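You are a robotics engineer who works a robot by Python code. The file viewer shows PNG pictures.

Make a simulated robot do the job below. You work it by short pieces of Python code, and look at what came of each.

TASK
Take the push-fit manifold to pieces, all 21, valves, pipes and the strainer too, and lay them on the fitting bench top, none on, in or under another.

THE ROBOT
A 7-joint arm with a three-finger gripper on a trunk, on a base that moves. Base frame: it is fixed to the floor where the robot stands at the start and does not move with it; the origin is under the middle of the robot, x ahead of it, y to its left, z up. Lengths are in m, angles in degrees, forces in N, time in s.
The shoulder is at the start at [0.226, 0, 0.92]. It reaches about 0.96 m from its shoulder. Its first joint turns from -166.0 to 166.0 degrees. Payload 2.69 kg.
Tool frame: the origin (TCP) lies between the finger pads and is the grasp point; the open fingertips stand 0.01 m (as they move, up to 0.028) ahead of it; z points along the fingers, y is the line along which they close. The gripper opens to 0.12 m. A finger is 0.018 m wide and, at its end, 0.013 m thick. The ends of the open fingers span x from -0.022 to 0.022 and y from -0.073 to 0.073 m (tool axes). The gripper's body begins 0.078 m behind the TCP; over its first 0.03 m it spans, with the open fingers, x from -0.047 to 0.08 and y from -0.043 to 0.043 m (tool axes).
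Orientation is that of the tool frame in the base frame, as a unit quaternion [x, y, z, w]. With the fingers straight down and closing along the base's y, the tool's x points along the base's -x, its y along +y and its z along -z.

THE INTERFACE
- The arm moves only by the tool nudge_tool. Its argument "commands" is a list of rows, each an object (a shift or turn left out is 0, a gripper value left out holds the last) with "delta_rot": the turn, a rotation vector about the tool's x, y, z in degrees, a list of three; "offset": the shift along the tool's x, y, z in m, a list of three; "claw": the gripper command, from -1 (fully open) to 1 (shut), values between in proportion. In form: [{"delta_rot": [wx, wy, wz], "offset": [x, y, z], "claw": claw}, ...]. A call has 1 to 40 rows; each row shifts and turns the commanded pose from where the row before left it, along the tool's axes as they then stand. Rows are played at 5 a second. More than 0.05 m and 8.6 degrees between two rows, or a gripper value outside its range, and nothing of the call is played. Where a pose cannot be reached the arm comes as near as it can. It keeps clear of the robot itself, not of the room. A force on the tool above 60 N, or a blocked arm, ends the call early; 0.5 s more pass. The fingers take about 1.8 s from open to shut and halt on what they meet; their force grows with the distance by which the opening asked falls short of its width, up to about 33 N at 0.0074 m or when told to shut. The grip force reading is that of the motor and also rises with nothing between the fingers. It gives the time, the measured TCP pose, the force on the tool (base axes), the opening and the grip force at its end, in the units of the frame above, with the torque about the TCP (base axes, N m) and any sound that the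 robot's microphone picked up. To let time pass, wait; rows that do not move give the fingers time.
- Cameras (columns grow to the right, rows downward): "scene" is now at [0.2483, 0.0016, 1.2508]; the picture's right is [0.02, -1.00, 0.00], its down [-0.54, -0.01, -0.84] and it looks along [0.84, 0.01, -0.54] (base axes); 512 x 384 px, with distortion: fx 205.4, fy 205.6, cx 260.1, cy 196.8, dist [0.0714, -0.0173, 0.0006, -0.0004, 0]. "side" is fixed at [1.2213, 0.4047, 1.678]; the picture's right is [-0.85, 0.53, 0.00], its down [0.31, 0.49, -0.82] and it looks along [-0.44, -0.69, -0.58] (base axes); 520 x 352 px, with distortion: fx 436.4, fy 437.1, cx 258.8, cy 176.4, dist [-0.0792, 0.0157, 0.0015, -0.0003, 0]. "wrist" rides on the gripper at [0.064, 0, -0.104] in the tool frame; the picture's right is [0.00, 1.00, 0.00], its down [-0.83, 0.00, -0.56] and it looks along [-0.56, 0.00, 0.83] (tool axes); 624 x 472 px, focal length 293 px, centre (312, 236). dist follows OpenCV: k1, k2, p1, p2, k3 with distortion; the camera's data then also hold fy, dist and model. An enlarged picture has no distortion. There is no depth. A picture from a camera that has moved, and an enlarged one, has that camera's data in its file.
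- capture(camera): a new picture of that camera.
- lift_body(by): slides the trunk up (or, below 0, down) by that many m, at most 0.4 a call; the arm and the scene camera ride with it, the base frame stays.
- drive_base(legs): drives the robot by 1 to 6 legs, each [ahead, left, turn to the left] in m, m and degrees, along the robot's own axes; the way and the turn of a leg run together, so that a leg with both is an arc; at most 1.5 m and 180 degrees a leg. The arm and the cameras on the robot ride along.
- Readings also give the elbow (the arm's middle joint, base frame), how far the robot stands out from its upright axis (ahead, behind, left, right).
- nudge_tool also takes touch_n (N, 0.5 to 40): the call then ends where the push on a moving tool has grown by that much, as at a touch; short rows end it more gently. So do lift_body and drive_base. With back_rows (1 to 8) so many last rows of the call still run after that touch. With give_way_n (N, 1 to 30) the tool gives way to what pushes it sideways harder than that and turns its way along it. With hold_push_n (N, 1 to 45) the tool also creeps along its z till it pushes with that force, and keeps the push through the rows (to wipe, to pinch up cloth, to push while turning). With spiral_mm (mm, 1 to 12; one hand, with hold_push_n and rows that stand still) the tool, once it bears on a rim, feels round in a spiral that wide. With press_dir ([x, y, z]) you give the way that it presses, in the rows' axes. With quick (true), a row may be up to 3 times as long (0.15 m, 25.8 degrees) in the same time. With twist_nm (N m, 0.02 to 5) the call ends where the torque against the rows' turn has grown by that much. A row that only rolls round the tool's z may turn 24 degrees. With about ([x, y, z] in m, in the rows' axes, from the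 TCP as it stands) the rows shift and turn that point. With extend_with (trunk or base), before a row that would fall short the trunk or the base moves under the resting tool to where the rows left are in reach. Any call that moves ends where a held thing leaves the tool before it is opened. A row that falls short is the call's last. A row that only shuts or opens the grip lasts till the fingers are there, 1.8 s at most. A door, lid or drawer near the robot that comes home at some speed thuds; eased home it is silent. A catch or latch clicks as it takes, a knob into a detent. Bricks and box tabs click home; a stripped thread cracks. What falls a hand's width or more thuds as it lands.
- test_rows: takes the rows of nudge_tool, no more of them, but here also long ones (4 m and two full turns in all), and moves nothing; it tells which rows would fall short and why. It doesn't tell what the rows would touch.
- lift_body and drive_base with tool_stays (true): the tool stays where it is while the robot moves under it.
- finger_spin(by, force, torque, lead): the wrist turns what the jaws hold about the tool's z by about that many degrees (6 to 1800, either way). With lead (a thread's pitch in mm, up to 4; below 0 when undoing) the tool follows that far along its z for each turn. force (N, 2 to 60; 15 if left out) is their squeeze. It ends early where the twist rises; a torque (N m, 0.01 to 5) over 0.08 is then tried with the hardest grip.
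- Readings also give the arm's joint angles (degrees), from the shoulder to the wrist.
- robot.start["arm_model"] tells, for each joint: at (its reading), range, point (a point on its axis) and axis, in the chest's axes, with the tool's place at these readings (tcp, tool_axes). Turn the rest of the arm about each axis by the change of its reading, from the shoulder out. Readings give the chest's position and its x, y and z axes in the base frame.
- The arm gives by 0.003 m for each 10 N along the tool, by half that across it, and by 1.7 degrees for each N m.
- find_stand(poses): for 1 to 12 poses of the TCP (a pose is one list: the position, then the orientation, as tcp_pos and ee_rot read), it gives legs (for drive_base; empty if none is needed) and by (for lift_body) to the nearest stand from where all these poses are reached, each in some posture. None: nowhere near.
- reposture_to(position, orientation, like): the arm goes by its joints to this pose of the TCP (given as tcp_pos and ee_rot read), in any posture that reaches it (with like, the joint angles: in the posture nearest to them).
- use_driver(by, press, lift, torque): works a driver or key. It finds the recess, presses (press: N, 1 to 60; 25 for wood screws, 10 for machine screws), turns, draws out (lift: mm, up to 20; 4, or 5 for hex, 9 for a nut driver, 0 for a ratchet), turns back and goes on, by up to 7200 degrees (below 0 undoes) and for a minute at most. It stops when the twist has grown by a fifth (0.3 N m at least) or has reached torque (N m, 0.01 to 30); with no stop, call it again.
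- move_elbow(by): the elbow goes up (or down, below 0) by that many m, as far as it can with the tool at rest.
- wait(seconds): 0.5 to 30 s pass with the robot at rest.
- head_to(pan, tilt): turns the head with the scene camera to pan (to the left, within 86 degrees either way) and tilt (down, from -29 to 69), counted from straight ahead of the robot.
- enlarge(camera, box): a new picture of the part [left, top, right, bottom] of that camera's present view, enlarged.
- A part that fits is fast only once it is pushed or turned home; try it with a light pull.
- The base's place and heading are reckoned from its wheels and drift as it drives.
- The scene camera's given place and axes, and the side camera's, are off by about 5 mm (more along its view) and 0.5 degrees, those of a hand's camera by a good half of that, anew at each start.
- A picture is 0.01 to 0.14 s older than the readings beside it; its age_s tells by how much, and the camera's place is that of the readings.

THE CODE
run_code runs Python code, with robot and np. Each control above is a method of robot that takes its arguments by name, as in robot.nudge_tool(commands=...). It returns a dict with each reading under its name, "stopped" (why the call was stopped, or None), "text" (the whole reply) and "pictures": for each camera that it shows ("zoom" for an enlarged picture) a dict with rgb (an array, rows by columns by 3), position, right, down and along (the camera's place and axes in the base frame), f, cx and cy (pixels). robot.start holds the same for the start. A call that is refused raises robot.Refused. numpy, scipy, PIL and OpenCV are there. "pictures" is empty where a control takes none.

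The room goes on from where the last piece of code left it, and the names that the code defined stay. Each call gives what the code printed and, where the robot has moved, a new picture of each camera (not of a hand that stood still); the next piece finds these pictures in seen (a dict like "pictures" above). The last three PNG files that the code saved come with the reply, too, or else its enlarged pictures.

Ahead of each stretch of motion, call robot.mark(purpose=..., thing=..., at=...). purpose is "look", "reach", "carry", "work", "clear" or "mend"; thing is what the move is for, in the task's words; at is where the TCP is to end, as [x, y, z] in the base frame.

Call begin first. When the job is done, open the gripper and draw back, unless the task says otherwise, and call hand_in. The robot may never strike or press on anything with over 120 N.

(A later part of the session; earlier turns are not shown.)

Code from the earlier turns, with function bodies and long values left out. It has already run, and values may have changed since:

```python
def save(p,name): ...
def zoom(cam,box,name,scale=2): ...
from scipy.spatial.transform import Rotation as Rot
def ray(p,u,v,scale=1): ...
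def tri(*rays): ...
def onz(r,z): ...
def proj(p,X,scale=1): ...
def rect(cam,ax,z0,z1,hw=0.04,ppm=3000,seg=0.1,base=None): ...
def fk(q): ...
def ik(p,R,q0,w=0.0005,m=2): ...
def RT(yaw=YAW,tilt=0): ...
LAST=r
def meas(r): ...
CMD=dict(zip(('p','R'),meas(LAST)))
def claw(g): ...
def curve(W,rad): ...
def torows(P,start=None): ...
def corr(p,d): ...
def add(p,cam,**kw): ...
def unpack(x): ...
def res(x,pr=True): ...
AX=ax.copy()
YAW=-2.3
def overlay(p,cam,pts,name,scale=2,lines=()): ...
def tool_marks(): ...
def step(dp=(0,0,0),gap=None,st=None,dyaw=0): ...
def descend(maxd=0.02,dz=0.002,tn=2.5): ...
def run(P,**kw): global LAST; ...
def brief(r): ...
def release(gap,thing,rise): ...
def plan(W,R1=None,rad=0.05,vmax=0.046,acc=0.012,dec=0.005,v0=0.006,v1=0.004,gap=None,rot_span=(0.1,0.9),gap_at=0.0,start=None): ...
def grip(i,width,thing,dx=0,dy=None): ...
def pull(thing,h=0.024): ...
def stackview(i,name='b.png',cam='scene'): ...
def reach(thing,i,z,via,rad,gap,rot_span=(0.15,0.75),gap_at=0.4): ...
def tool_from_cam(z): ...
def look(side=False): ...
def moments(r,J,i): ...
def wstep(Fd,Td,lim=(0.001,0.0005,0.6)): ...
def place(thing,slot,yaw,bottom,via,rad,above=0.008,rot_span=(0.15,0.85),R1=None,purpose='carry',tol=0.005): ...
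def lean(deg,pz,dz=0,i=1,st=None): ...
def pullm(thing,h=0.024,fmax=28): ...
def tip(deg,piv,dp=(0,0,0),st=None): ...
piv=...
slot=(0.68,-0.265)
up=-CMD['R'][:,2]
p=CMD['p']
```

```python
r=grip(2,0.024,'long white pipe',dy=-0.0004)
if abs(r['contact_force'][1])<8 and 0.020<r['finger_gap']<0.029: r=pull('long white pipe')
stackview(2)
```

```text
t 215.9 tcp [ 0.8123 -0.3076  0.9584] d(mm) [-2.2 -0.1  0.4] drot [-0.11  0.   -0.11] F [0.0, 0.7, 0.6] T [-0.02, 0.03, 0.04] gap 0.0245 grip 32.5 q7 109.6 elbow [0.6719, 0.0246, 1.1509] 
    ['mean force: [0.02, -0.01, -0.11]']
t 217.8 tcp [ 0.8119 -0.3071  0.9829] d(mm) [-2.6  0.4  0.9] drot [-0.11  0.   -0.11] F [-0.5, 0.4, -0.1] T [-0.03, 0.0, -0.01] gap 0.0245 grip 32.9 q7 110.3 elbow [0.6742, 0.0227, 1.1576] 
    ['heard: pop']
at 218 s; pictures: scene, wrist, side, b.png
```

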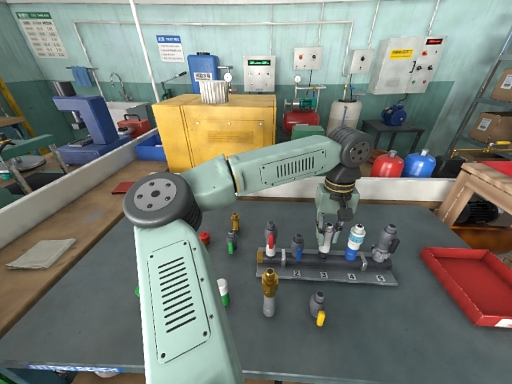

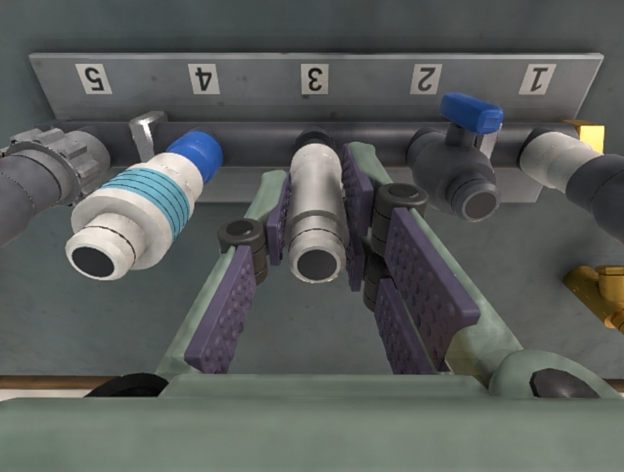

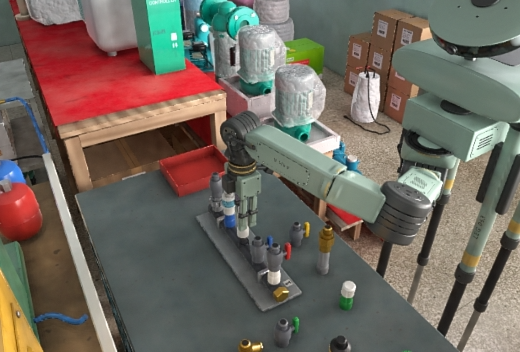

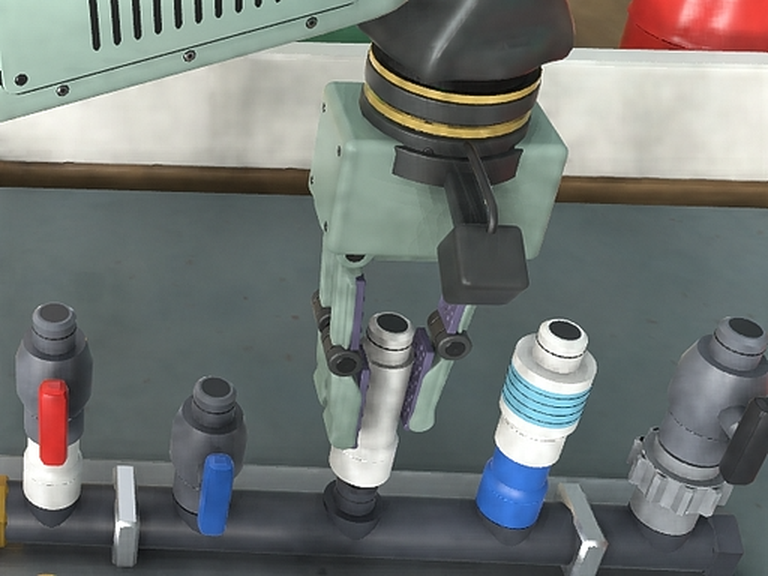

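```python
p=CMD['p']; slot=(0.96,-0.31)
place('long white pipe',slot,YAW,0.891,[[p[0],p[1],0.995],[*slot,0.99]],[0.012,0.045])
release(0.046,'long white pipe',0.07)
p=CMD['p']
reach('black-handled valve',4,0.982,[[p[0],p[1],1.02],[0.87,-0.42,1.058],[*AX[4],1.056]],[0.035,0.04,0.03],0.054)
look()
```

```text
t 220.0 tcp [ 0.9601 -0.3099  0.9243] d(mm) [0.1 0.1 0.9] drot [-0.11  0.   -0.11] F [-0.3, -0.4, -0.7] T [-0.03, 0.02, -0.01] gap 0.0245 grip 33.3 q7 130.0 elbow [0.7139, -0.048, 1.1149] 
t 221.9 tcp [ 0.9569 -0.3104  0.9134] d(mm) [-3.1 -0.4  0. ] drot [-0.11  0.   -0.11] F [-0.2, 0.6, 0.4] T [0.0, 0.0, 0.01] gap 0.0245 grip 32.9 q7 129.4 elbow [0.7107, -0.044, 1.108] STOP stopped in row 7: the force on the tool changed by as much as was aske
touch height error mm -2.0
t 222.9 tcp [ 0.9569 -0.3105  0.9134] d(mm) [-3.1 -0.5  0. ] drot [-0.11  0.   -0.11] F [0.1, 1.0, -0.2] T [0.0, 0.02, 0.0] gap 0.0466 grip 0.0 q7 129.4 elbow [0.7107, -0.044, 1.108] 
    ['mean force: [0.19, 0.09, 0.07]']
t 226.4 tcp [ 0.8067 -0.4587  0.9835] d(mm) [-1.6 -1.2  1.5] drot [-0.11  0.12 -0.11] F [0.5, -0.1, -0.2] T [-0.01, 0.05, 0.01] gap 0.0545 grip 0.0 q7 102.6 elbow [0.7114, -0.1145, 1.1571]
at 226 s; pictures: scene, wrist, side, a.png, b.png
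```

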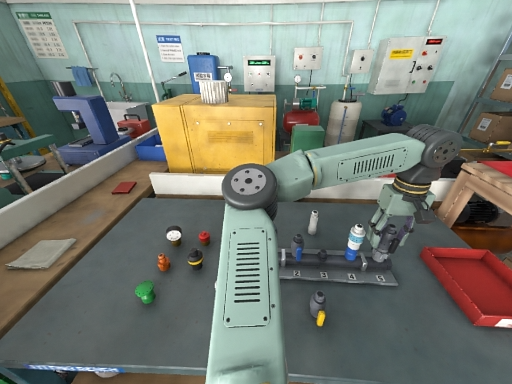

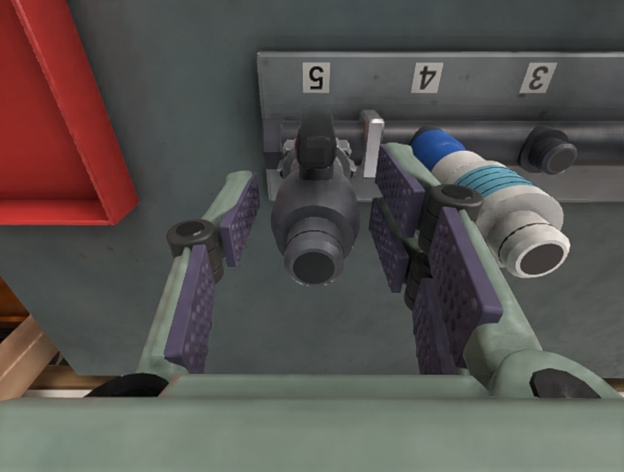

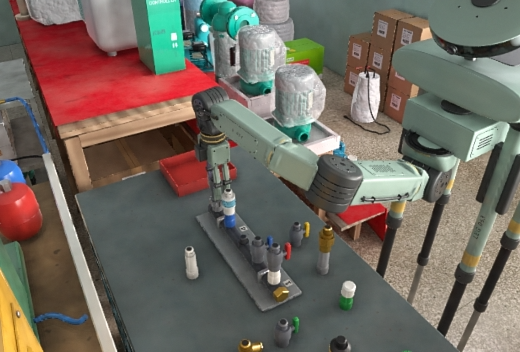

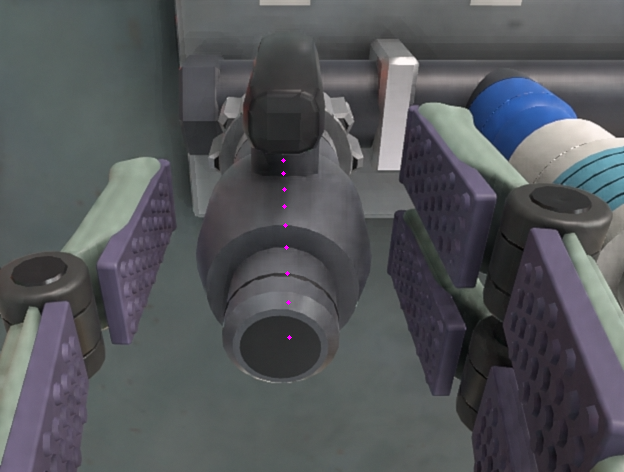

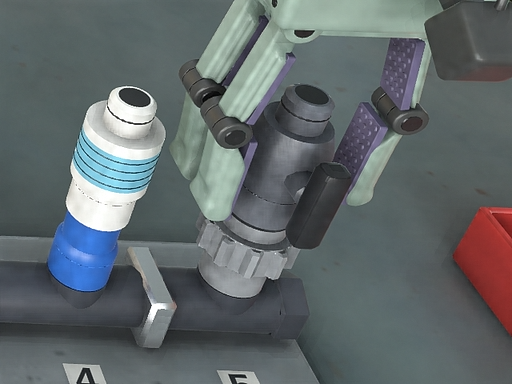

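```python
def tipoff(thing,h,sgn,deg,Flat,Fz=10.0,nmax=22,verbose=True):
    p=CMD['p'].copy(); piv=np.array([p[0],p[1]+sgn*0.0115,p[2]-h])
    robot.mark(purpose='work',thing='tip and draw the %s off its joint'%thing,at=list(p+[0,sgn*(h+0.008)*np.sin(np.radians(deg)),0.01]))
    n=int(np.ceil(deg/3)); P=[]; st=dict(CMD); ext=np.array([0,sgn*Flat*0.00028,0.0018])/n
    for k in range(n):
        st=tip(sgn*deg/n,piv,ext,st=st); piv=piv+ext; P.append(st)
    r=run(P,twist_nm=1.3)
    if r['stopped'] or 'heard' in r['text']: return r
    for k in range(nmax):
        F=LAST['contact_force']
        dp=[np.clip(F[0]*0.0001,-.0004,.0004),np.clip((F[1]+sgn*Flat)*0.00025,-.0008,.0009),np.clip((F[2]+Fz)*0.0003+0.0001,-0.0005,0.0009)]
        P=[step(dp)]; r=robot.nudge_tool(commands=torows(P)); CMD.update(P[-1]); globals()['LAST']=r
        print(meas(r)[0],r['contact_force'],r['torque'][0],'ax',round(float(np.array(r['contact_force'])@meas(r)[1][:,2]),1),[l for l in r['text'].split('\n') if 'heard' in l])
        if 'heard' in r['text'] or r['stopped'] or np.abs(r['contact_force']).max()>22 or abs(r['torque'][0])>1.5: break
    return r
def near(name='b.png',cam='scene',dz=-0.04,w=40):
    p,_=meas(LAST); base=robot.capture(camera=cam)['pictures'][cam]; u,v=proj(base,p+[0,0,dz])[0]
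    return zoom(cam,[int(u-w),int(v-w*0.8),int(u+w),int(v+w*0.8)],name)
r=grip(4,0.034,'black-handled valve',dx=0.001,dy=-0.0008)
if abs(r['contact_force'][1])<6 and 0.030<r['finger_gap']<0.039: r=tipoff('black-handled valve',0.042,-1,12,8,Fz=10.5)
z=near()
```

```text
t 227.3 tcp [ 0.808  -0.4584  0.9842] d(mm) [-1.3 -0.1  2.2] drot [-0.11  0.12 -0.11] F [-1.4, -1.2, 0.6] T [0.01, 0.03, 0.0] gap 0.0349 grip 32.6 q7 102.8 elbow [0.7124, -0.1148, 1.1597] 
    ['mean force: [-0.57, -0.49, 0.86]']
t 228.5 tcp [ 0.8074 -0.4665  0.9839] d(mm) [-1.9  3.  -1.4] drot [-0.75  0.22  0.14] F [-1.0, 10.4, -3.4] T [-0.36, 0.03, 0.12] gap 0.0349 grip 32.6 q7 103.6 elbow [0.7074, -0.167, 1.1644] 
[ 0.8073 -0.4668  0.9841] [-0.5, 9.9, -3.7] -0.18 ax 5.6 []
[ 0.8074 -0.4668  0.9841] [-1.2, 10.1, -6.1] -0.14 ax 8.0 []
[ 0.8073 -0.4668  0.9842] [2.9, 7.0, -7.5] -0.2 ax 8.8 []
[ 0.8073 -0.4668  0.9842] [-1.3, 7.8, -8.3] -0.18 ax 9.7 []
[ 0.8074 -0.4668  0.9843] [-1.2, 7.3, -12.4] -0.2 ax 13.6 []
[ 0.8074 -0.4668  0.9843] [-2.0, 6.6, -10.7] -0.21 ax 11.8 []
[ 0.8074 -0.4669  0.9843] [-2.4, 9.9, -10.2] -0.11 ax 12.0 []
[ 0.8074 -0.4668  0.9844] [-0.7, 5.8, -12.0] -0.2 ax 12.9 []
[ 0.8073 -0.4668  0.9844] [0.6, 5.9, -9.7] -0.18 ax 10.7 []
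[ 0.8064 -0.4702  0.9907] [0.3, -1.0, -0.4] -0.09 ax 0.2 ['heard: pop']
at 233 s; pictures: scene, wrist, side, b.png
```

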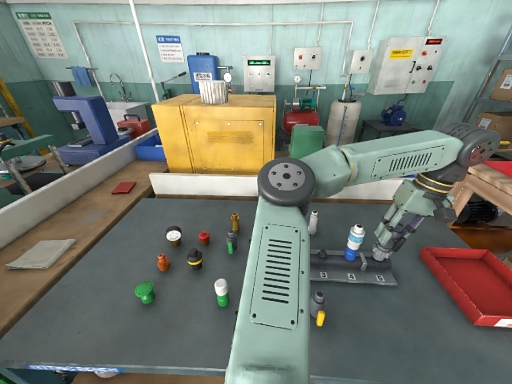

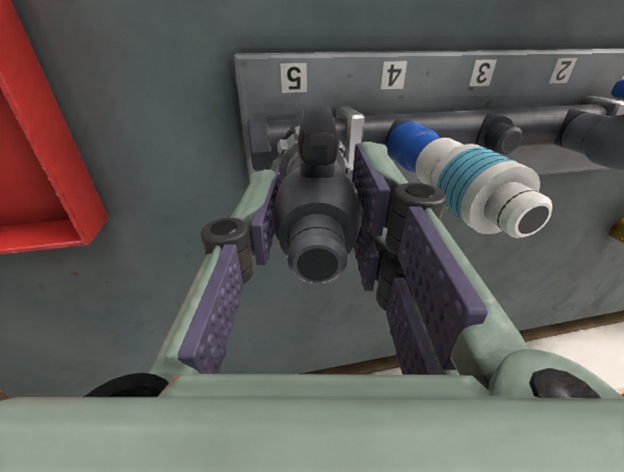

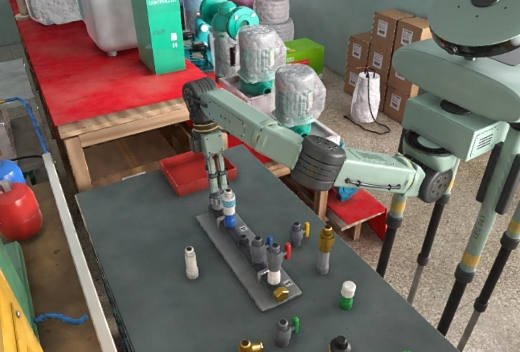

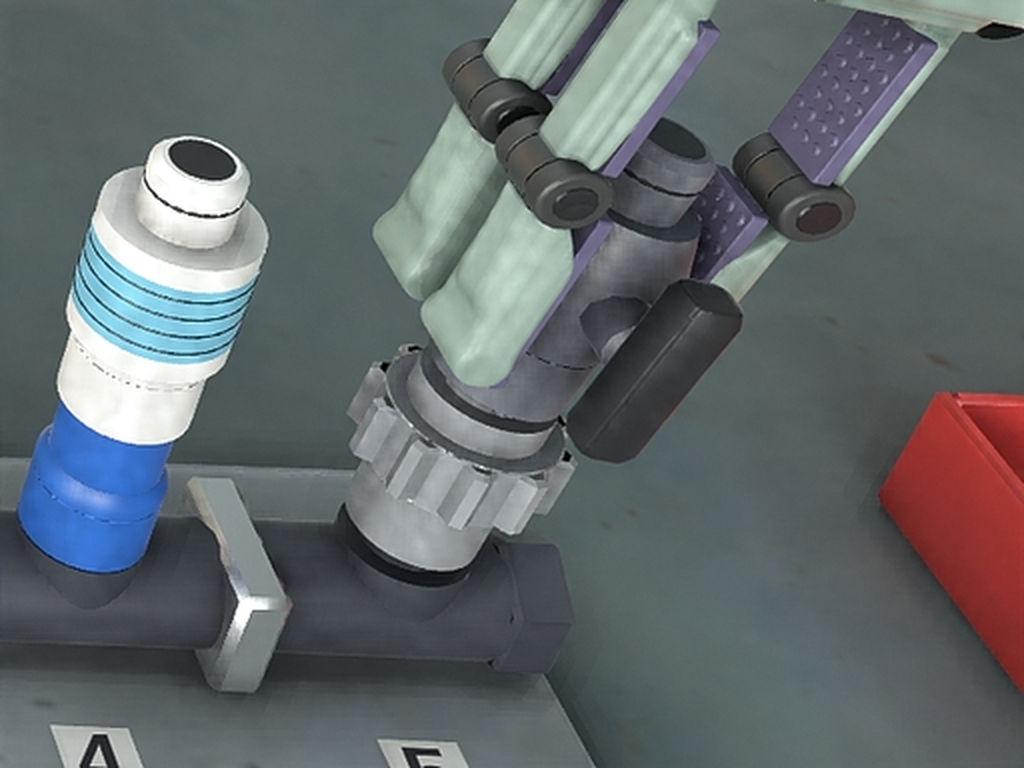

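```python
print(CMD['p'])
robot.mark(purpose='mend',thing='push the union with the black valve home on the header',at=[0.8085,-0.467,0.983])
tgt=np.array([0.8088,-0.4668,0.9825]); p0=CMD['p'].copy()
r=run([dict(p=p0+(tgt-p0)*u,R=CMD['R'],claw=CMD['claw']) for u in(0.35,0.65,0.85,1.0)])
for k in range(3):
    if 'snap' in r['text'] or r['contact_force'][2]>10: break
    r=run([step([0,0,-0.001])])
z=near()
```

```text
[ 0.8086 -0.4693  0.9894]
t 233.9 tcp [ 0.8073 -0.4695  0.9859] d(mm) [-1.5 -2.7  3.4] drot [-0.64 -0.08 -0.36] F [1.2, -2.5, 4.0] T [-0.22, -0.08, -0.01] gap 0.0349 grip 33.2 q7 103.8 elbow [0.705, -0.1705, 1.1701] 
t 234.2 tcp [ 0.8072 -0.4692  0.9856] d(mm) [-1.6 -2.4  4.1] drot [-0.87 -0.07 -0.36] F [-0.3, -4.8, 5.7] T [-0.38, -0.04, -0.01] gap 0.0349 grip 32.7 q7 103.8 elbow [0.707, -0.1677, 1.1691] 
t 234.4 tcp [ 0.8073 -0.4691  0.9855] d(mm) [-1.5 -2.3  5. ] drot [-0.87 -0.07 -0.36] F [0.5, -2.9, 5.6] T [-0.3, -0.1, -0.02] gap 0.0349 grip 32.8 q7 103.8 elbow [0.707, -0.1677, 1.1691] 
t 234.7 tcp [ 0.8073 -0.4692  0.9855] d(mm) [-1.5 -2.4  6. ] drot [-0.87 -0.07 -0.36] F [0.6, -3.4, 8.5] T [-0.27, -0.06, -0.01] gap 0.0349 grip 32.9 q7 103.8 elbow [0.707, -0.1677, 1.1691]
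at 235 s; pictures: scene, wrist, side, b.png
```

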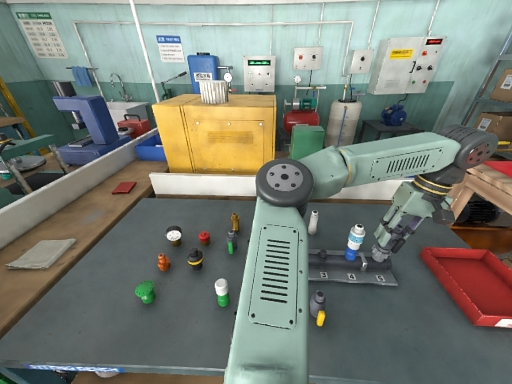

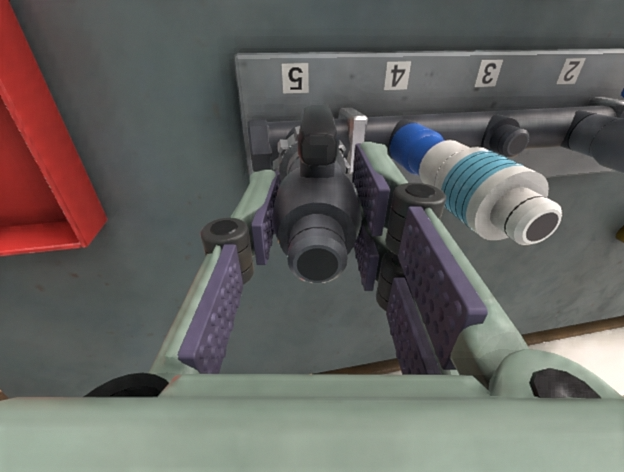

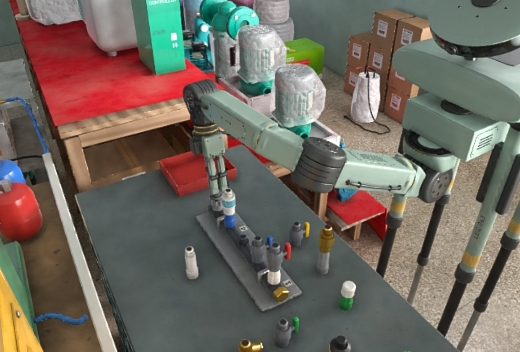

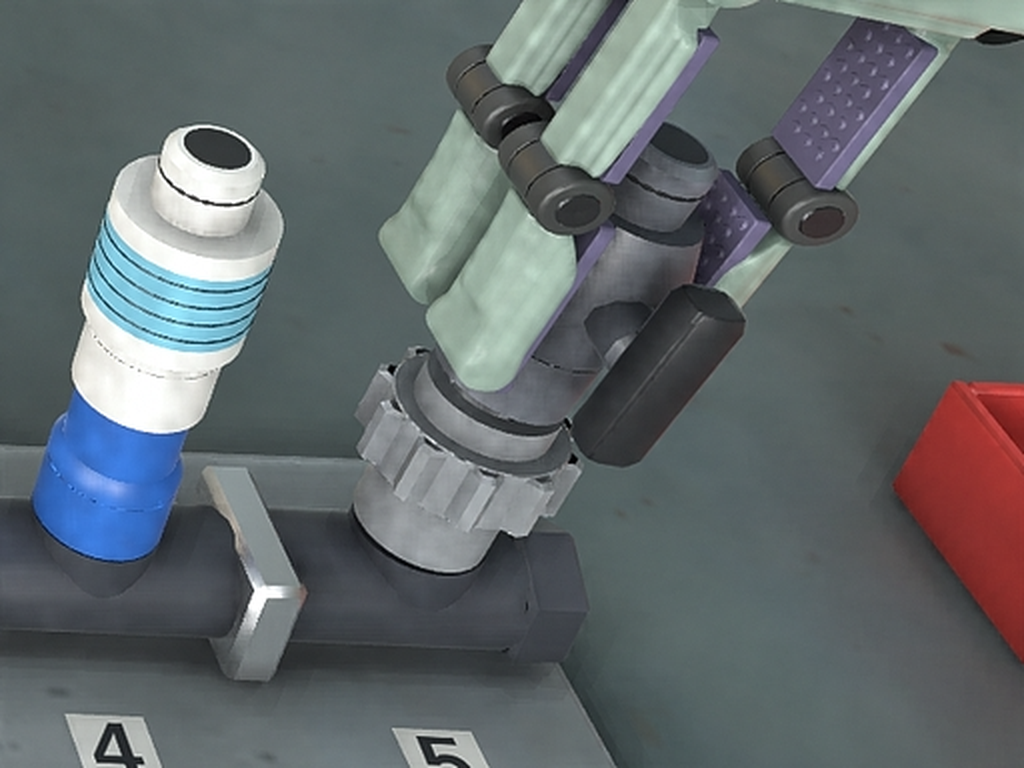

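```python
piv=np.array([0.808,-0.4575,0.891])
for k in range(5):
    F=LAST['contact_force']
    dp=[0,np.clip(F[1]*0.0002,-.001,.001),np.clip((F[2]-5)*0.0003,-0.0008,0.0008)]
    r=run([tip(1.5,piv,dp)])
    if 'snap' in r['text']: break
z=near()
```

```text
t 235.3 tcp [ 0.807  -0.4655  0.9852] d(mm) [-1.8 -0.3  4.7] drot [-0.41 -0.2  -0.02] F [2.1, 1.0, 7.3] T [-0.17, -0.03, 0.01] gap 0.0349 grip 32.7 q7 103.3 elbow [0.7085, -0.1623, 1.1676] 
    ['heard: snap']
at 235 s; pictures: scene, wrist, side, b.png
```

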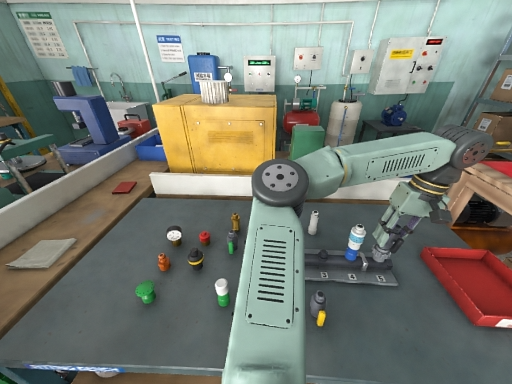

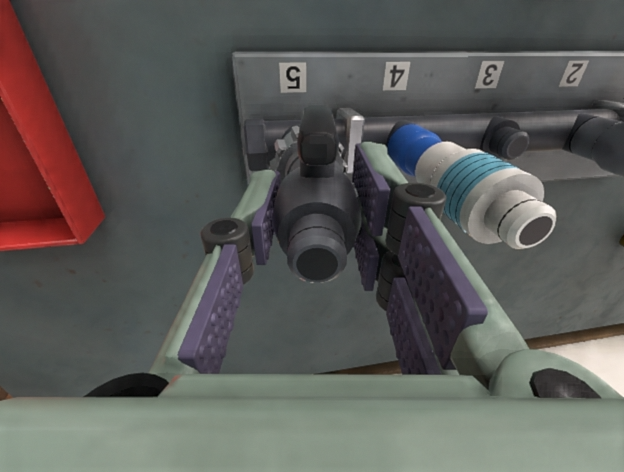

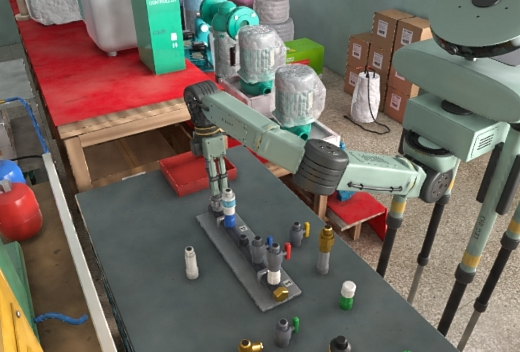

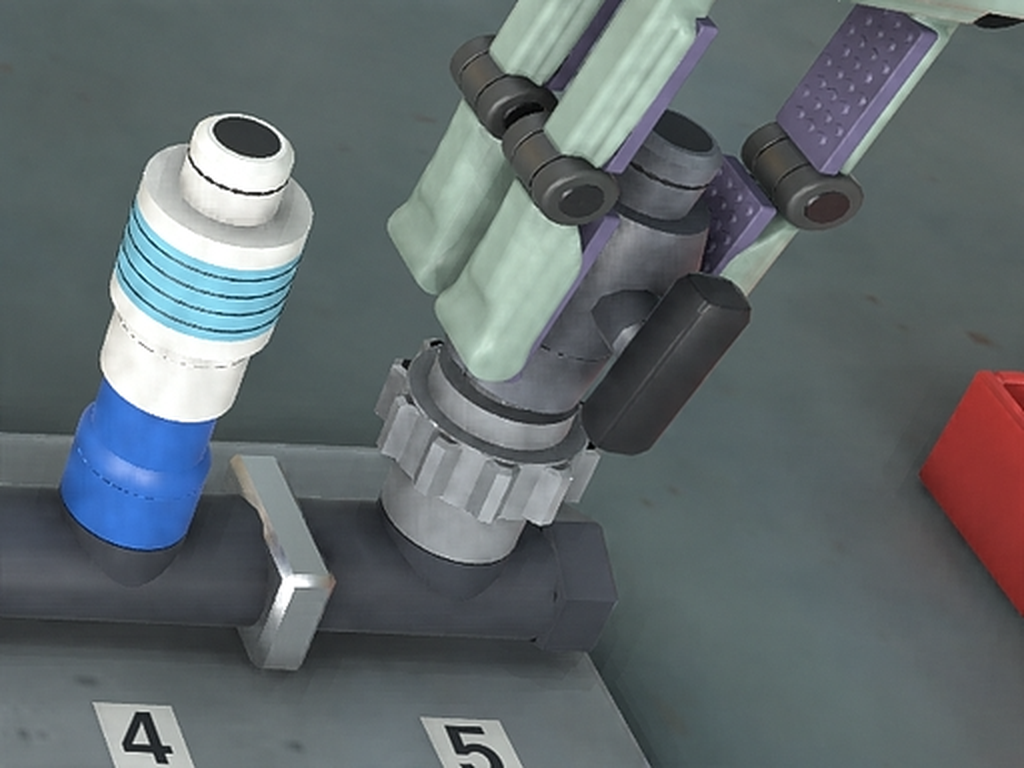

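```python
def tilt_to(thing,h,sgn,deg,lat,dz,guard=1.4):
    p=CMD['p'].copy(); up=-CMD['R'][:,2]; piv=p-up*h+np.array([0,sgn*0.0115,0])
    n=int(np.ceil(deg/3)); P=[]; st=dict(CMD); ext=np.array([0,sgn*lat,dz])/n
    for k in range(n):
        st=tip(sgn*deg/n,piv,ext,st=st); piv=piv+ext; P.append(st)
    robot.mark(purpose='work',thing='tip and draw the %s off its joint'%thing,at=list(P[-1]['p']+[0,sgn*0.003,0.007]))
    return run(P,twist_nm=guard)
def draw(sgn,Flat,Fz,nmax=20):
    Fm=np.array(LAST['contact_force'],float)
    for k in range(nmax):
        dp=[np.clip(Fm[0]*0.00008,-.0003,.0003),np.clip((Fm[1]+sgn*Flat)*0.00025,-.0008,.001),np.clip((Fm[2]+Fz)*0.00025,-0.0005,0.0008)]
        P=[step(dp)]; r=robot.nudge_tool(commands=torows(P)); CMD.update(P[-1]); globals()['LAST']=r
        F=np.array(r['contact_force']); Fm=0.35*Fm+0.65*F
        print(meas(r)[0],r['contact_force'],r['torque'][0],'ax',round(float(F@meas(r)[1][:,2]),1),[l for l in r['text'].split('\n') if 'heard' in l])
        if 'heard' in r['text'] or r['stopped'] or np.abs(F).max()>25 or abs(r['torque'][0])>1.6: break
    return r
r=tilt_to('black-handled valve',0.040,-1,11.5,0.003,0.0055)
if not r['stopped'] and 'heard' not in r['text']: r=draw(-1,14,8.7,nmax=14)
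z=near()
```

```text
t 236.3 tcp [ 0.8073 -0.4716  0.9846] d(mm) [-1.5  4.5 -1.5] drot [-1.6   0.37  0.16] F [-2.2, 7.5, -5.5] T [-0.74, 0.07, 0.14] gap 0.0349 grip 33.2 q7 105.4 elbow [0.704, -0.2097, 1.1646] 
[ 0.8072 -0.4721  0.9848] [-0.5, 9.0, -8.5] -0.49 ax 11.2 []
[ 0.807  -0.4724  0.9858] [-0.7, 11.7, -4.9] -0.33 ax 8.8 []
[ 0.807  -0.4728  0.986 ] [-1.8, 14.6, -5.0] -0.11 ax 10.1 []
[ 0.8071 -0.4723  0.9864] [-1.4, 15.2, -7.5] -0.01 ax 12.7 []
[ 0.8071 -0.4725  0.9867] [-1.3, 14.4, -7.1] 0.05 ax 12.0 []
[ 0.8071 -0.473   0.9879] [-1.2, 11.6, -9.5] 0.11 ax 13.2 []
[ 0.807  -0.4732  0.9883] [1.6, 9.4, -7.6] 0.15 ax 10.6 []
[ 0.8081 -0.4738  0.987 ] [1.3, 11.6, -7.9] 0.2 ax 11.7 []
[ 0.8081 -0.4741  0.9873] [1.7, 11.6, -7.3] 0.28 ax 11.2 []
[ 0.8081 -0.4743  0.9875] [1.1, 12.6, -6.3] 0.3 ax 10.7 []
[ 0.8077 -0.4744  0.9894] [1.3, 14.0, -7.4] 0.37 ax 12.2 []
[ 0.8064 -0.4747  0.9921] [-1.3, 13.8, 0.1] 0.55 ax 5.3 ['heard: pop']
at 241 s; pictures: scene, wrist, side, b.png
```

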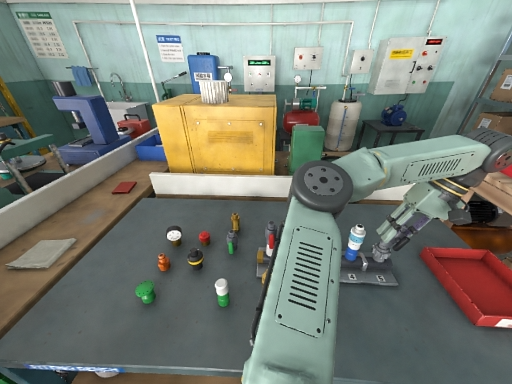

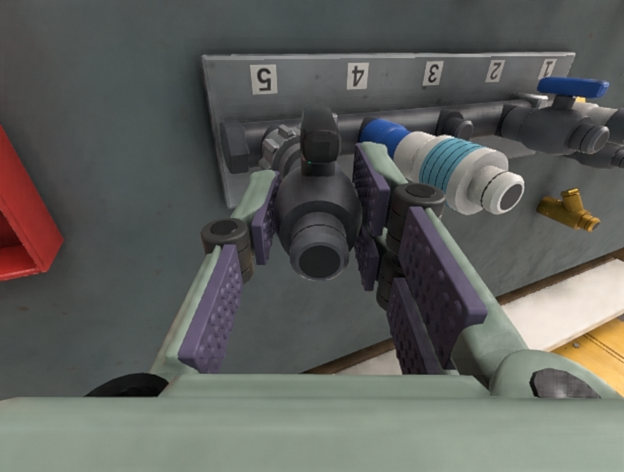

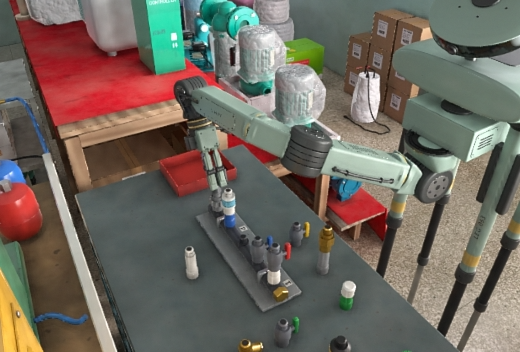

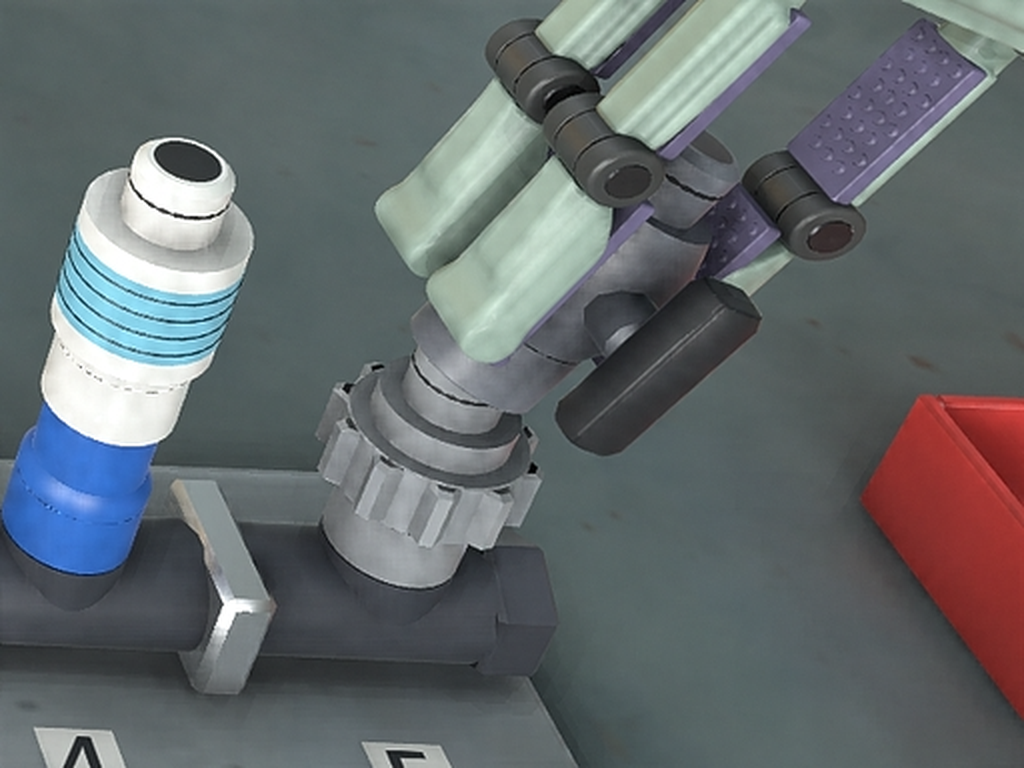

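```python
robot.mark(purpose='carry',thing='black-handled valve',at=[0.68,-0.445,0.894])
r=run([step([0,0.0035,0.001]),step([0,0.0055,0.005]),step([0,0.0045,0.012])])
p=CMD['p']; slot=(0.68,-0.445)
place('black-handled valve',slot,YAW,0.938,[p+[0,-0.004,0.025],[0.72,-0.455,1.025],[*slot,0.97]],[0.015,0.04,0.04],rot_span=(0.05,0.6))
release(0.054,'black-handled valve',0.07)
p=CMD['p']
reach('flow meter',3,0.980,[[p[0],p[1],1.03],[0.76,-0.40,1.055],[*AX[3],1.053]],[0.06,0.04,0.03],0.054,gap_at=0.45)
look()
```

```text
t 242.2 tcp [ 0.8052 -0.4776  1.0052] d(mm) [-3.3 -0.6  2. ] drot [-0.21  0.25  0.02] F [0.4, -0.9, -0.5] T [-0.01, 0.0, 0.0] gap 0.0349 grip 32.9 q7 107.1 elbow [0.6928, -0.2248, 1.1779] 
t 244.7 tcp [ 0.6769 -0.4453  0.905 ] d(mm) [-3.1 -0.3  2.8] drot [0.   0.11 0.01] F [0.8, 1.1, -0.2] T [0.0, -0.01, 0.0] gap 0.0349 grip 33.2 q7 80.8 elbow [0.7159, -0.0837, 1.134] 
t 246.6 tcp [ 0.6763 -0.4445  0.8941] d(mm) [-3.7  0.5  0. ] drot [0.   0.11 0.01] F [-0.2, -0.4, 0.8] T [-0.01, -0.02, -0.01] gap 0.0349 grip 32.5 q7 80.5 elbow [0.7183, -0.0824, 1.1301] STOP stopped in row 7: the force on the tool changed by as much as was aske
touch height error mm -0.1
t 247.6 tcp [ 0.6762 -0.4444  0.8941] d(mm) [-3.8  0.6  0. ] drot [0.   0.11 0.01] F [0.1, 0.2, 0.8] T [0.03, 0.0, 0.0] gap 0.0536 grip 0.1 q7 80.5 elbow [0.7183, -0.0824, 1.1301] 
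    ['mean force: [0.24, -0.16, -0.13]']
t 250.8 tcp [ 0.8104 -0.3826  0.9772] d(mm) [-1.  -0.3 -2.8] drot [0.   0.11 0.01] F [0.0, 0.3, -0.6] T [-0.04, 0.0, -0.04] gap 0.0536 grip 0.1 q7 103.9 elbow [0.7062, -0.0463, 1.1341]
at 251 s; pictures: scene, wrist, side, a.png, b.png
```

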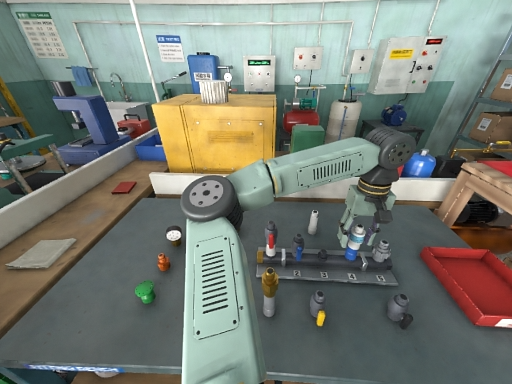

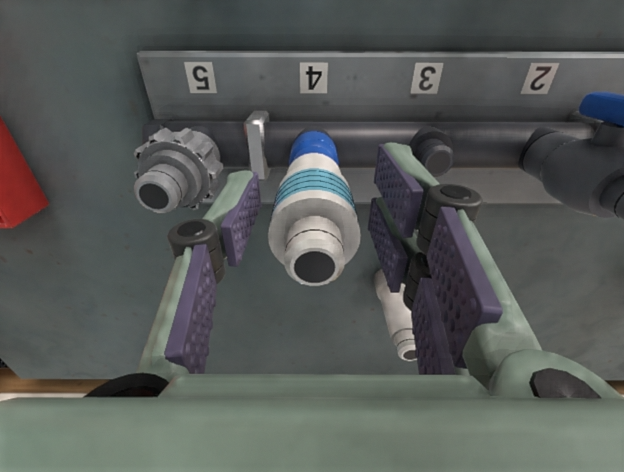

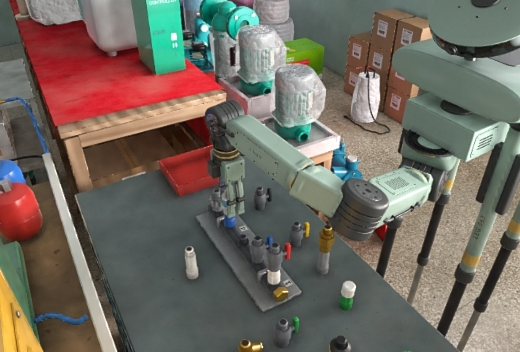

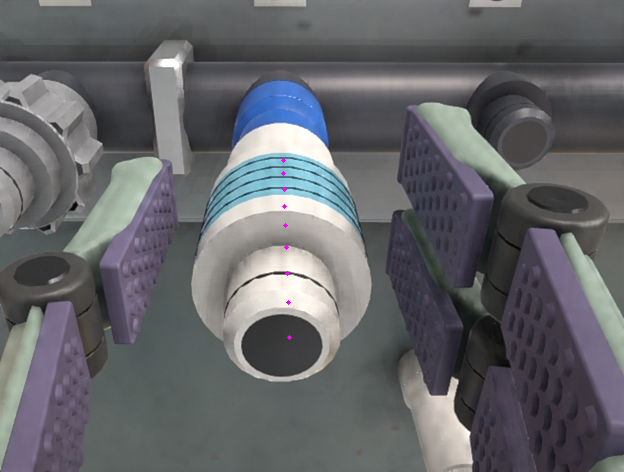

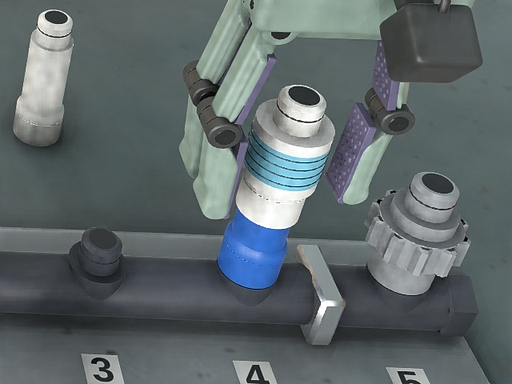

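```python
r=grip(3,0.034,'flow meter',dx=0.0005,dy=-0.001)
if abs(r['contact_force'][1])<6 and 0.030<r['finger_gap']<0.039:
    r=tilt_to('flow meter',0.041,1,6,0.0003,0.0005,guard=1.0); print(moments(r,[0.899,0.938],3))
z=near()
```

```text
t 251.7 tcp [ 0.8116 -0.3825  0.9797] d(mm) [-0.3  0.8 -0.3] drot [-0.11  0.12  0.12] F [0.7, -2.5, 0.9] T [-0.06, 0.03, 0.09] gap 0.0331 grip 24.4 q7 104.0 elbow [0.709, -0.0454, 1.1376] 
    ['mean force: [-0.01, -1.49, 0.1]']
t 252.7 tcp [ 0.8114 -0.382   0.9785] d(mm) [-0.5  0.6 -1.7] drot [ 0.82 -0.3  -0.1 ] F [1.0, -5.8, 0.1] T [0.39, -0.01, -0.02] gap 0.0333 grip 30.9 q7 104.0 elbow [0.7077, -0.0384, 1.1302] STOP stopped in row 2: the torque grew by the amount asked; the commanded p
[[0.85, 0.07], [0.62, 0.03]]
at 253 s; pictures: scene, wrist, side, b.png
```

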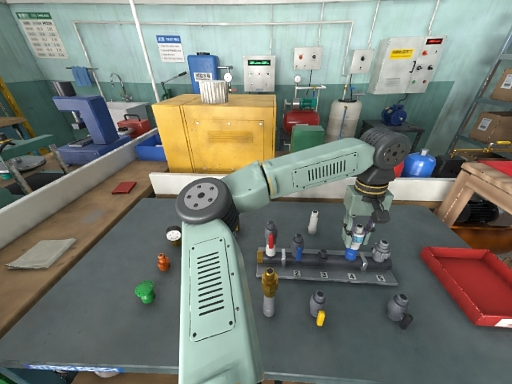

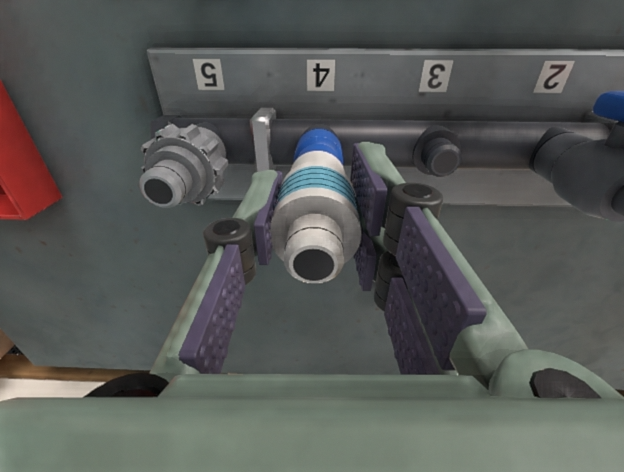

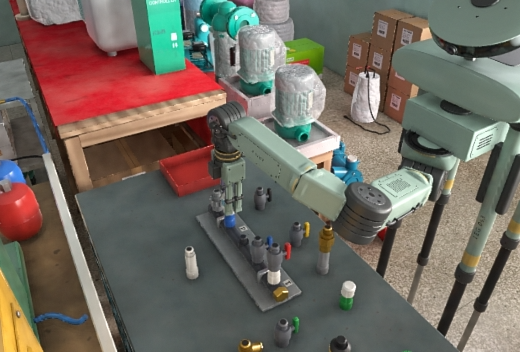

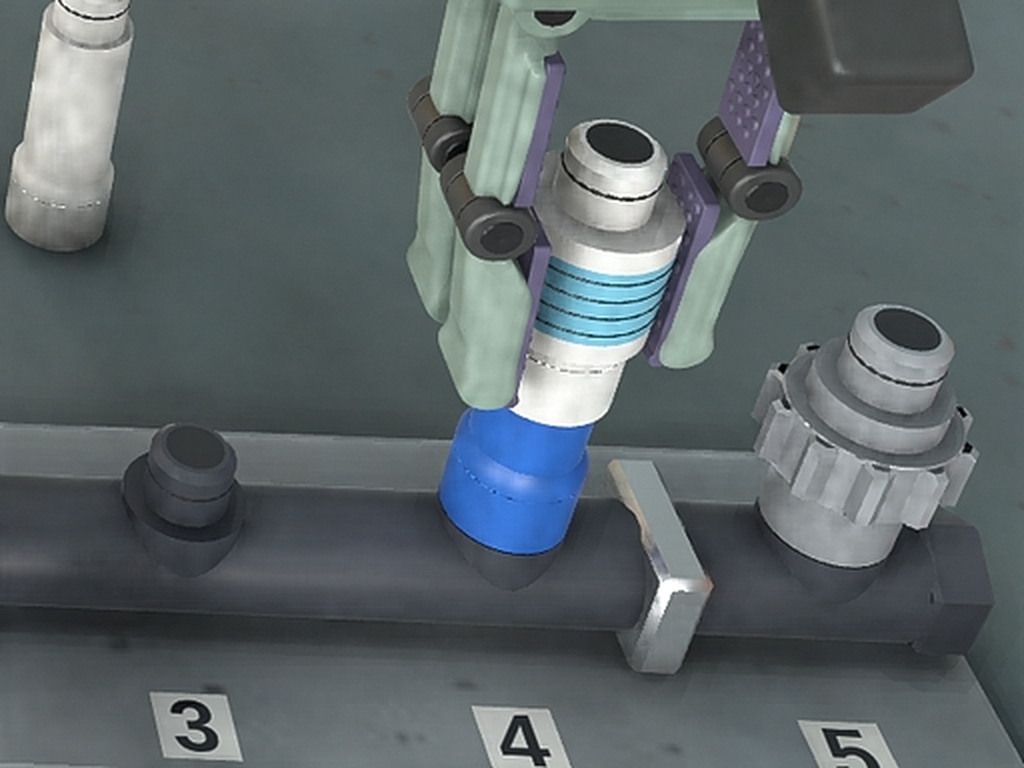

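```python
robot.mark(purpose='work',thing='pull the flow meter off its joint',at=[*AX[3],1.004])
g=np.array([0.8119,-0.3836,0.9805]); Rm=Rot.from_rotvec(0.5*Rot.from_matrix(CMD['R']@RT(YAW).T).as_rotvec()).as_matrix()@RT(YAW)
r=run([dict(p=(g+CMD['p'])/2,R=Rm,claw=CMD['claw']),dict(p=g,R=RT(YAW),claw=CMD['claw']),dict(p=g+[0,0,0.002],R=RT(YAW),claw=CMD['claw'])])
def creep(nmax=10,dz=0.0002,n=4):
    log=[]
    for k in range(nmax):
        P=[step([0,0,dz*(j+1)]) for j in range(n)]; r=robot.nudge_tool(commands=torows(P)); CMD.update(P[-1]); globals()['LAST']=r; log.append(r['contact_force'])
        if 'heard' in r['text'] or r['stopped'] or r['contact_force'][2]<-25: break
    print(log); brief(r); return r
r=creep()
z=near()
```

```text
t 253.6 tcp [ 0.8109 -0.3844  0.9789] d(mm) [-1.  -0.8 -3.6] drot [-0.58 -0.1   0.01] F [0.0, -4.2, -4.4] T [-0.44, 0.0, -0.04] gap 0.0327 grip 29.7 q7 104.1 elbow [0.7067, -0.0456, 1.1343] 
[[1.0, -4.1, -4.4], [-0.4, -3.1, -3.4], [1.0, -5.3, -8.5], [2.3, -3.0, -2.0]]
t 257.5 tcp [ 0.8103 -0.3833  0.9841] d(mm) [-1.6  0.3 -1.6] drot [-0.35 -0.45  0.01] F [2.3, -3.0, -2.0] T [-0.25, -0.09, -0.02] gap 0.0327 grip 29.5 q7 104.0 elbow [0.705, -0.0457, 1.1377] 
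    ['heard: pop']
at 258 s; pictures: scene, wrist, side, b.png
```

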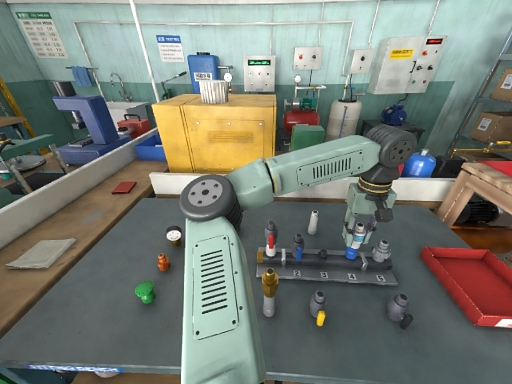

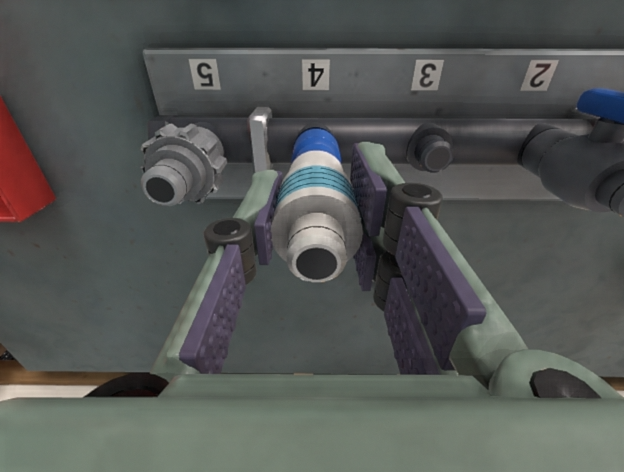

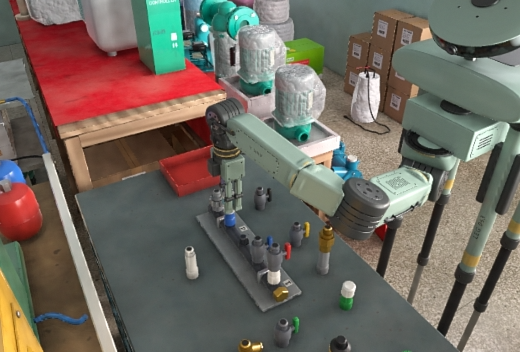

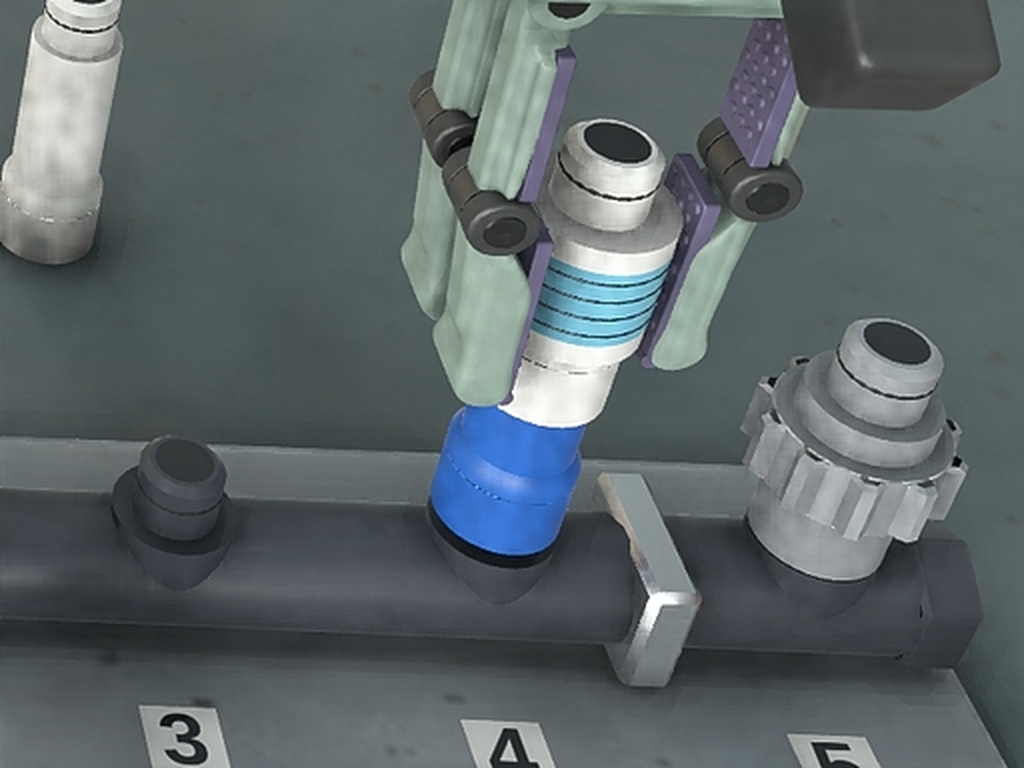

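```python
robot.mark(purpose='work',thing='cock the blue pipe on the header spigot so that it binds',at=[AX[3][0],AX[3][1]+0.028,0.98])
JD=[0.900,0.938]
piv=np.array([0.811,-0.3826,0.900])
P=[]; st=step([0.0003,-0.0008,-0.001])
for k in range(3): st=tip(3,piv,st=st); P.append(st)
r=run(P,twist_nm=0.7); print('      M',moments(r,JD,3))
for k in range(10):
    if r['stopped'] or 'heard' in r['text']: break
    F=LAST['contact_force']
    dp=[np.clip(F[0]*0.00015,-.0006,.0006),np.clip((F[1]+2)*0.0001,-.0006,.0006),np.clip(F[2]*0.0002,-0.0006,0.0006)]
    r=run([tip(1.5,piv,dp)]); piv+=dp; M=moments(r,JD,3); print('      M',M)
    if M[0][0]>0.45 or np.abs(r['contact_force']).max()>12: break
print(np.degrees(Rot.from_matrix(CMD['R']@RT(YAW).T).as_rotvec()))
z=near(dz=-0.05)
```

```text
t 258.5 tcp [ 0.8104 -0.3715  0.9817] d(mm) [-1.8 -0.4 -2.2] drot [-0.53 -0.05 -0.11] F [-0.6, -4.5, -3.1] T [-0.32, -0.03, -0.02] gap 0.0327 grip 29.6 q7 105.4 elbow [0.6979, -0.0015, 1.115] 
      M [[0.05, -0.08], [-0.12, -0.06]]
t 259.1 tcp [ 0.8116 -0.3689  0.981 ] d(mm) [-0.5  0.3 -2. ] drot [-0.18 -0.04 -0.23] F [-0.1, -5.3, -2.8] T [-0.28, -0.01, 0.01] gap 0.0327 grip 29.4 q7 105.6 elbow [0.6984, 0.0053, 1.1086] 
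      M [[0.15, -0.02], [-0.05, -0.01]]
t 259.6 tcp [ 0.8112 -0.3669  0.9815] d(mm) [-0.9  0.4 -0.6] drot [-0.18 -0.11 -0.11] F [-0.1, -4.8, -0.7] T [-0.27, -0.02, 0.0] gap 0.0327 grip 29.6 q7 105.9 elbow [0.6958, 0.0082, 1.1077] 
      M [[0.12, -0.03], [-0.06, -0.02]]
t 260.3 tcp [ 0.81   -0.3649  0.9816] d(mm) [-2.1  0.5  0.1] drot [-0.29 -0.42 -0.07] F [0.3, -4.0, -0.6] T [-0.19, -0.06, -0.01] gap 0.0327 grip 29.2 q7 106.1 elbow [0.6927, 0.0128, 1.1] 
      M [[0.14, -0.04], [-0.02, -0.05]]
t 261.0 tcp [ 0.81   -0.3624  0.9808] d(mm) [-2.1  1.1 -0.1] drot [-0.07 -0.53 -0.17] F [0.5, -2.1, 1.3] T [-0.14, -0.03, 0.02] gap 0.0327 grip 29.7 q7 106.3 elbow [0.6907, 0.018, 1.0955] 
      M [[0.03, 0.01], [-0.05, -0.01]]
t 261.7 tcp [ 0.8113 -0.3611  0.9817] d(mm) [-0.9  0.2  1.1] drot [-0.19 -0.26 -0.1 ] F [2.3, -3.3, 1.7] T [-0.15, -0.19, 0.04] gap 0.0327 grip 30.0 q7 106.8 elbow [0.6875, 0.0265, 1.0899] 
      M [[0.12, -0.0], [-0.01, -0.09]]
t 262.3 tcp [ 0.8117 -0.3582  0.9795] d(mm) [-0.8  1.1 -0.8] drot [-0.08 -0.23 -0.1 ] F [1.0, -4.0, 3.6] T [-0.17, -0.11, -0.03] gap 0.0327 grip 30.2 q7 107.2 elbow [0.6891, 0.0318, 1.0862] 
      M [[0.15, -0.03], [-0.0, -0.07]]
t 262.7 tcp [ 0.81   -0.3569  0.9799] d(mm) [-2.7  0.5 -0.3] drot [ 0.03 -0.22 -0.22] F [-2.6, -3.8, -0.1] T [-0.11, 0.1, -0.02] gap 0.0327 grip 29.5 q7 107.6 elbow [0.6896, 0.0377, 1.0797] 
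      M [[0.19, -0.11], [0.05, -0.01]]
t 263.3 tcp [ 0.8108 -0.3546  0.979 ] d(mm) [-1.5  0.9 -0.5] drot [ 0.13 -0.16 -0.  ] F [0.2, -2.3, 1.9] T [0.0, -0.01, -0.03] gap 0.0327 grip 29.5 q7 107.8 elbow [0.6811, 0.044, 1.0743] 
      M [[0.18, 0.01], [0.09, -0.0]]
t 263.8 tcp [ 0.8112 -0.3535  0.9789] d(mm) [-1.1 -0.  -0.2] drot [ 0.46 -0.25  0.01] F [0.9, -4.2, 1.8] T [-0.09, -0.01, -0.02] gap 0.0327 grip 29.9 q7 108.3 elbow [0.6787, 0.0498, 1.071] 
      M [[0.24, 0.06], [0.08, 0.03]]
t 264.3 tcp [ 0.8109 -0.3504  0.978 ] d(mm) [-1.6  1.2 -0.6] drot [ 0.1  -0.26 -0.22] F [0.6, -1.8, 0.8] T [0.02, 0.0, -0.06] gap 0.0327 grip 29.2 q7 108.8 elbow [0.6777, 0.0534, 1.0632] 
      M [[0.16, 0.05], [0.09, 0.02]]
[-24.  -0.   0.]
at 264 s; pictures: scene, wrist, side, b.png
```

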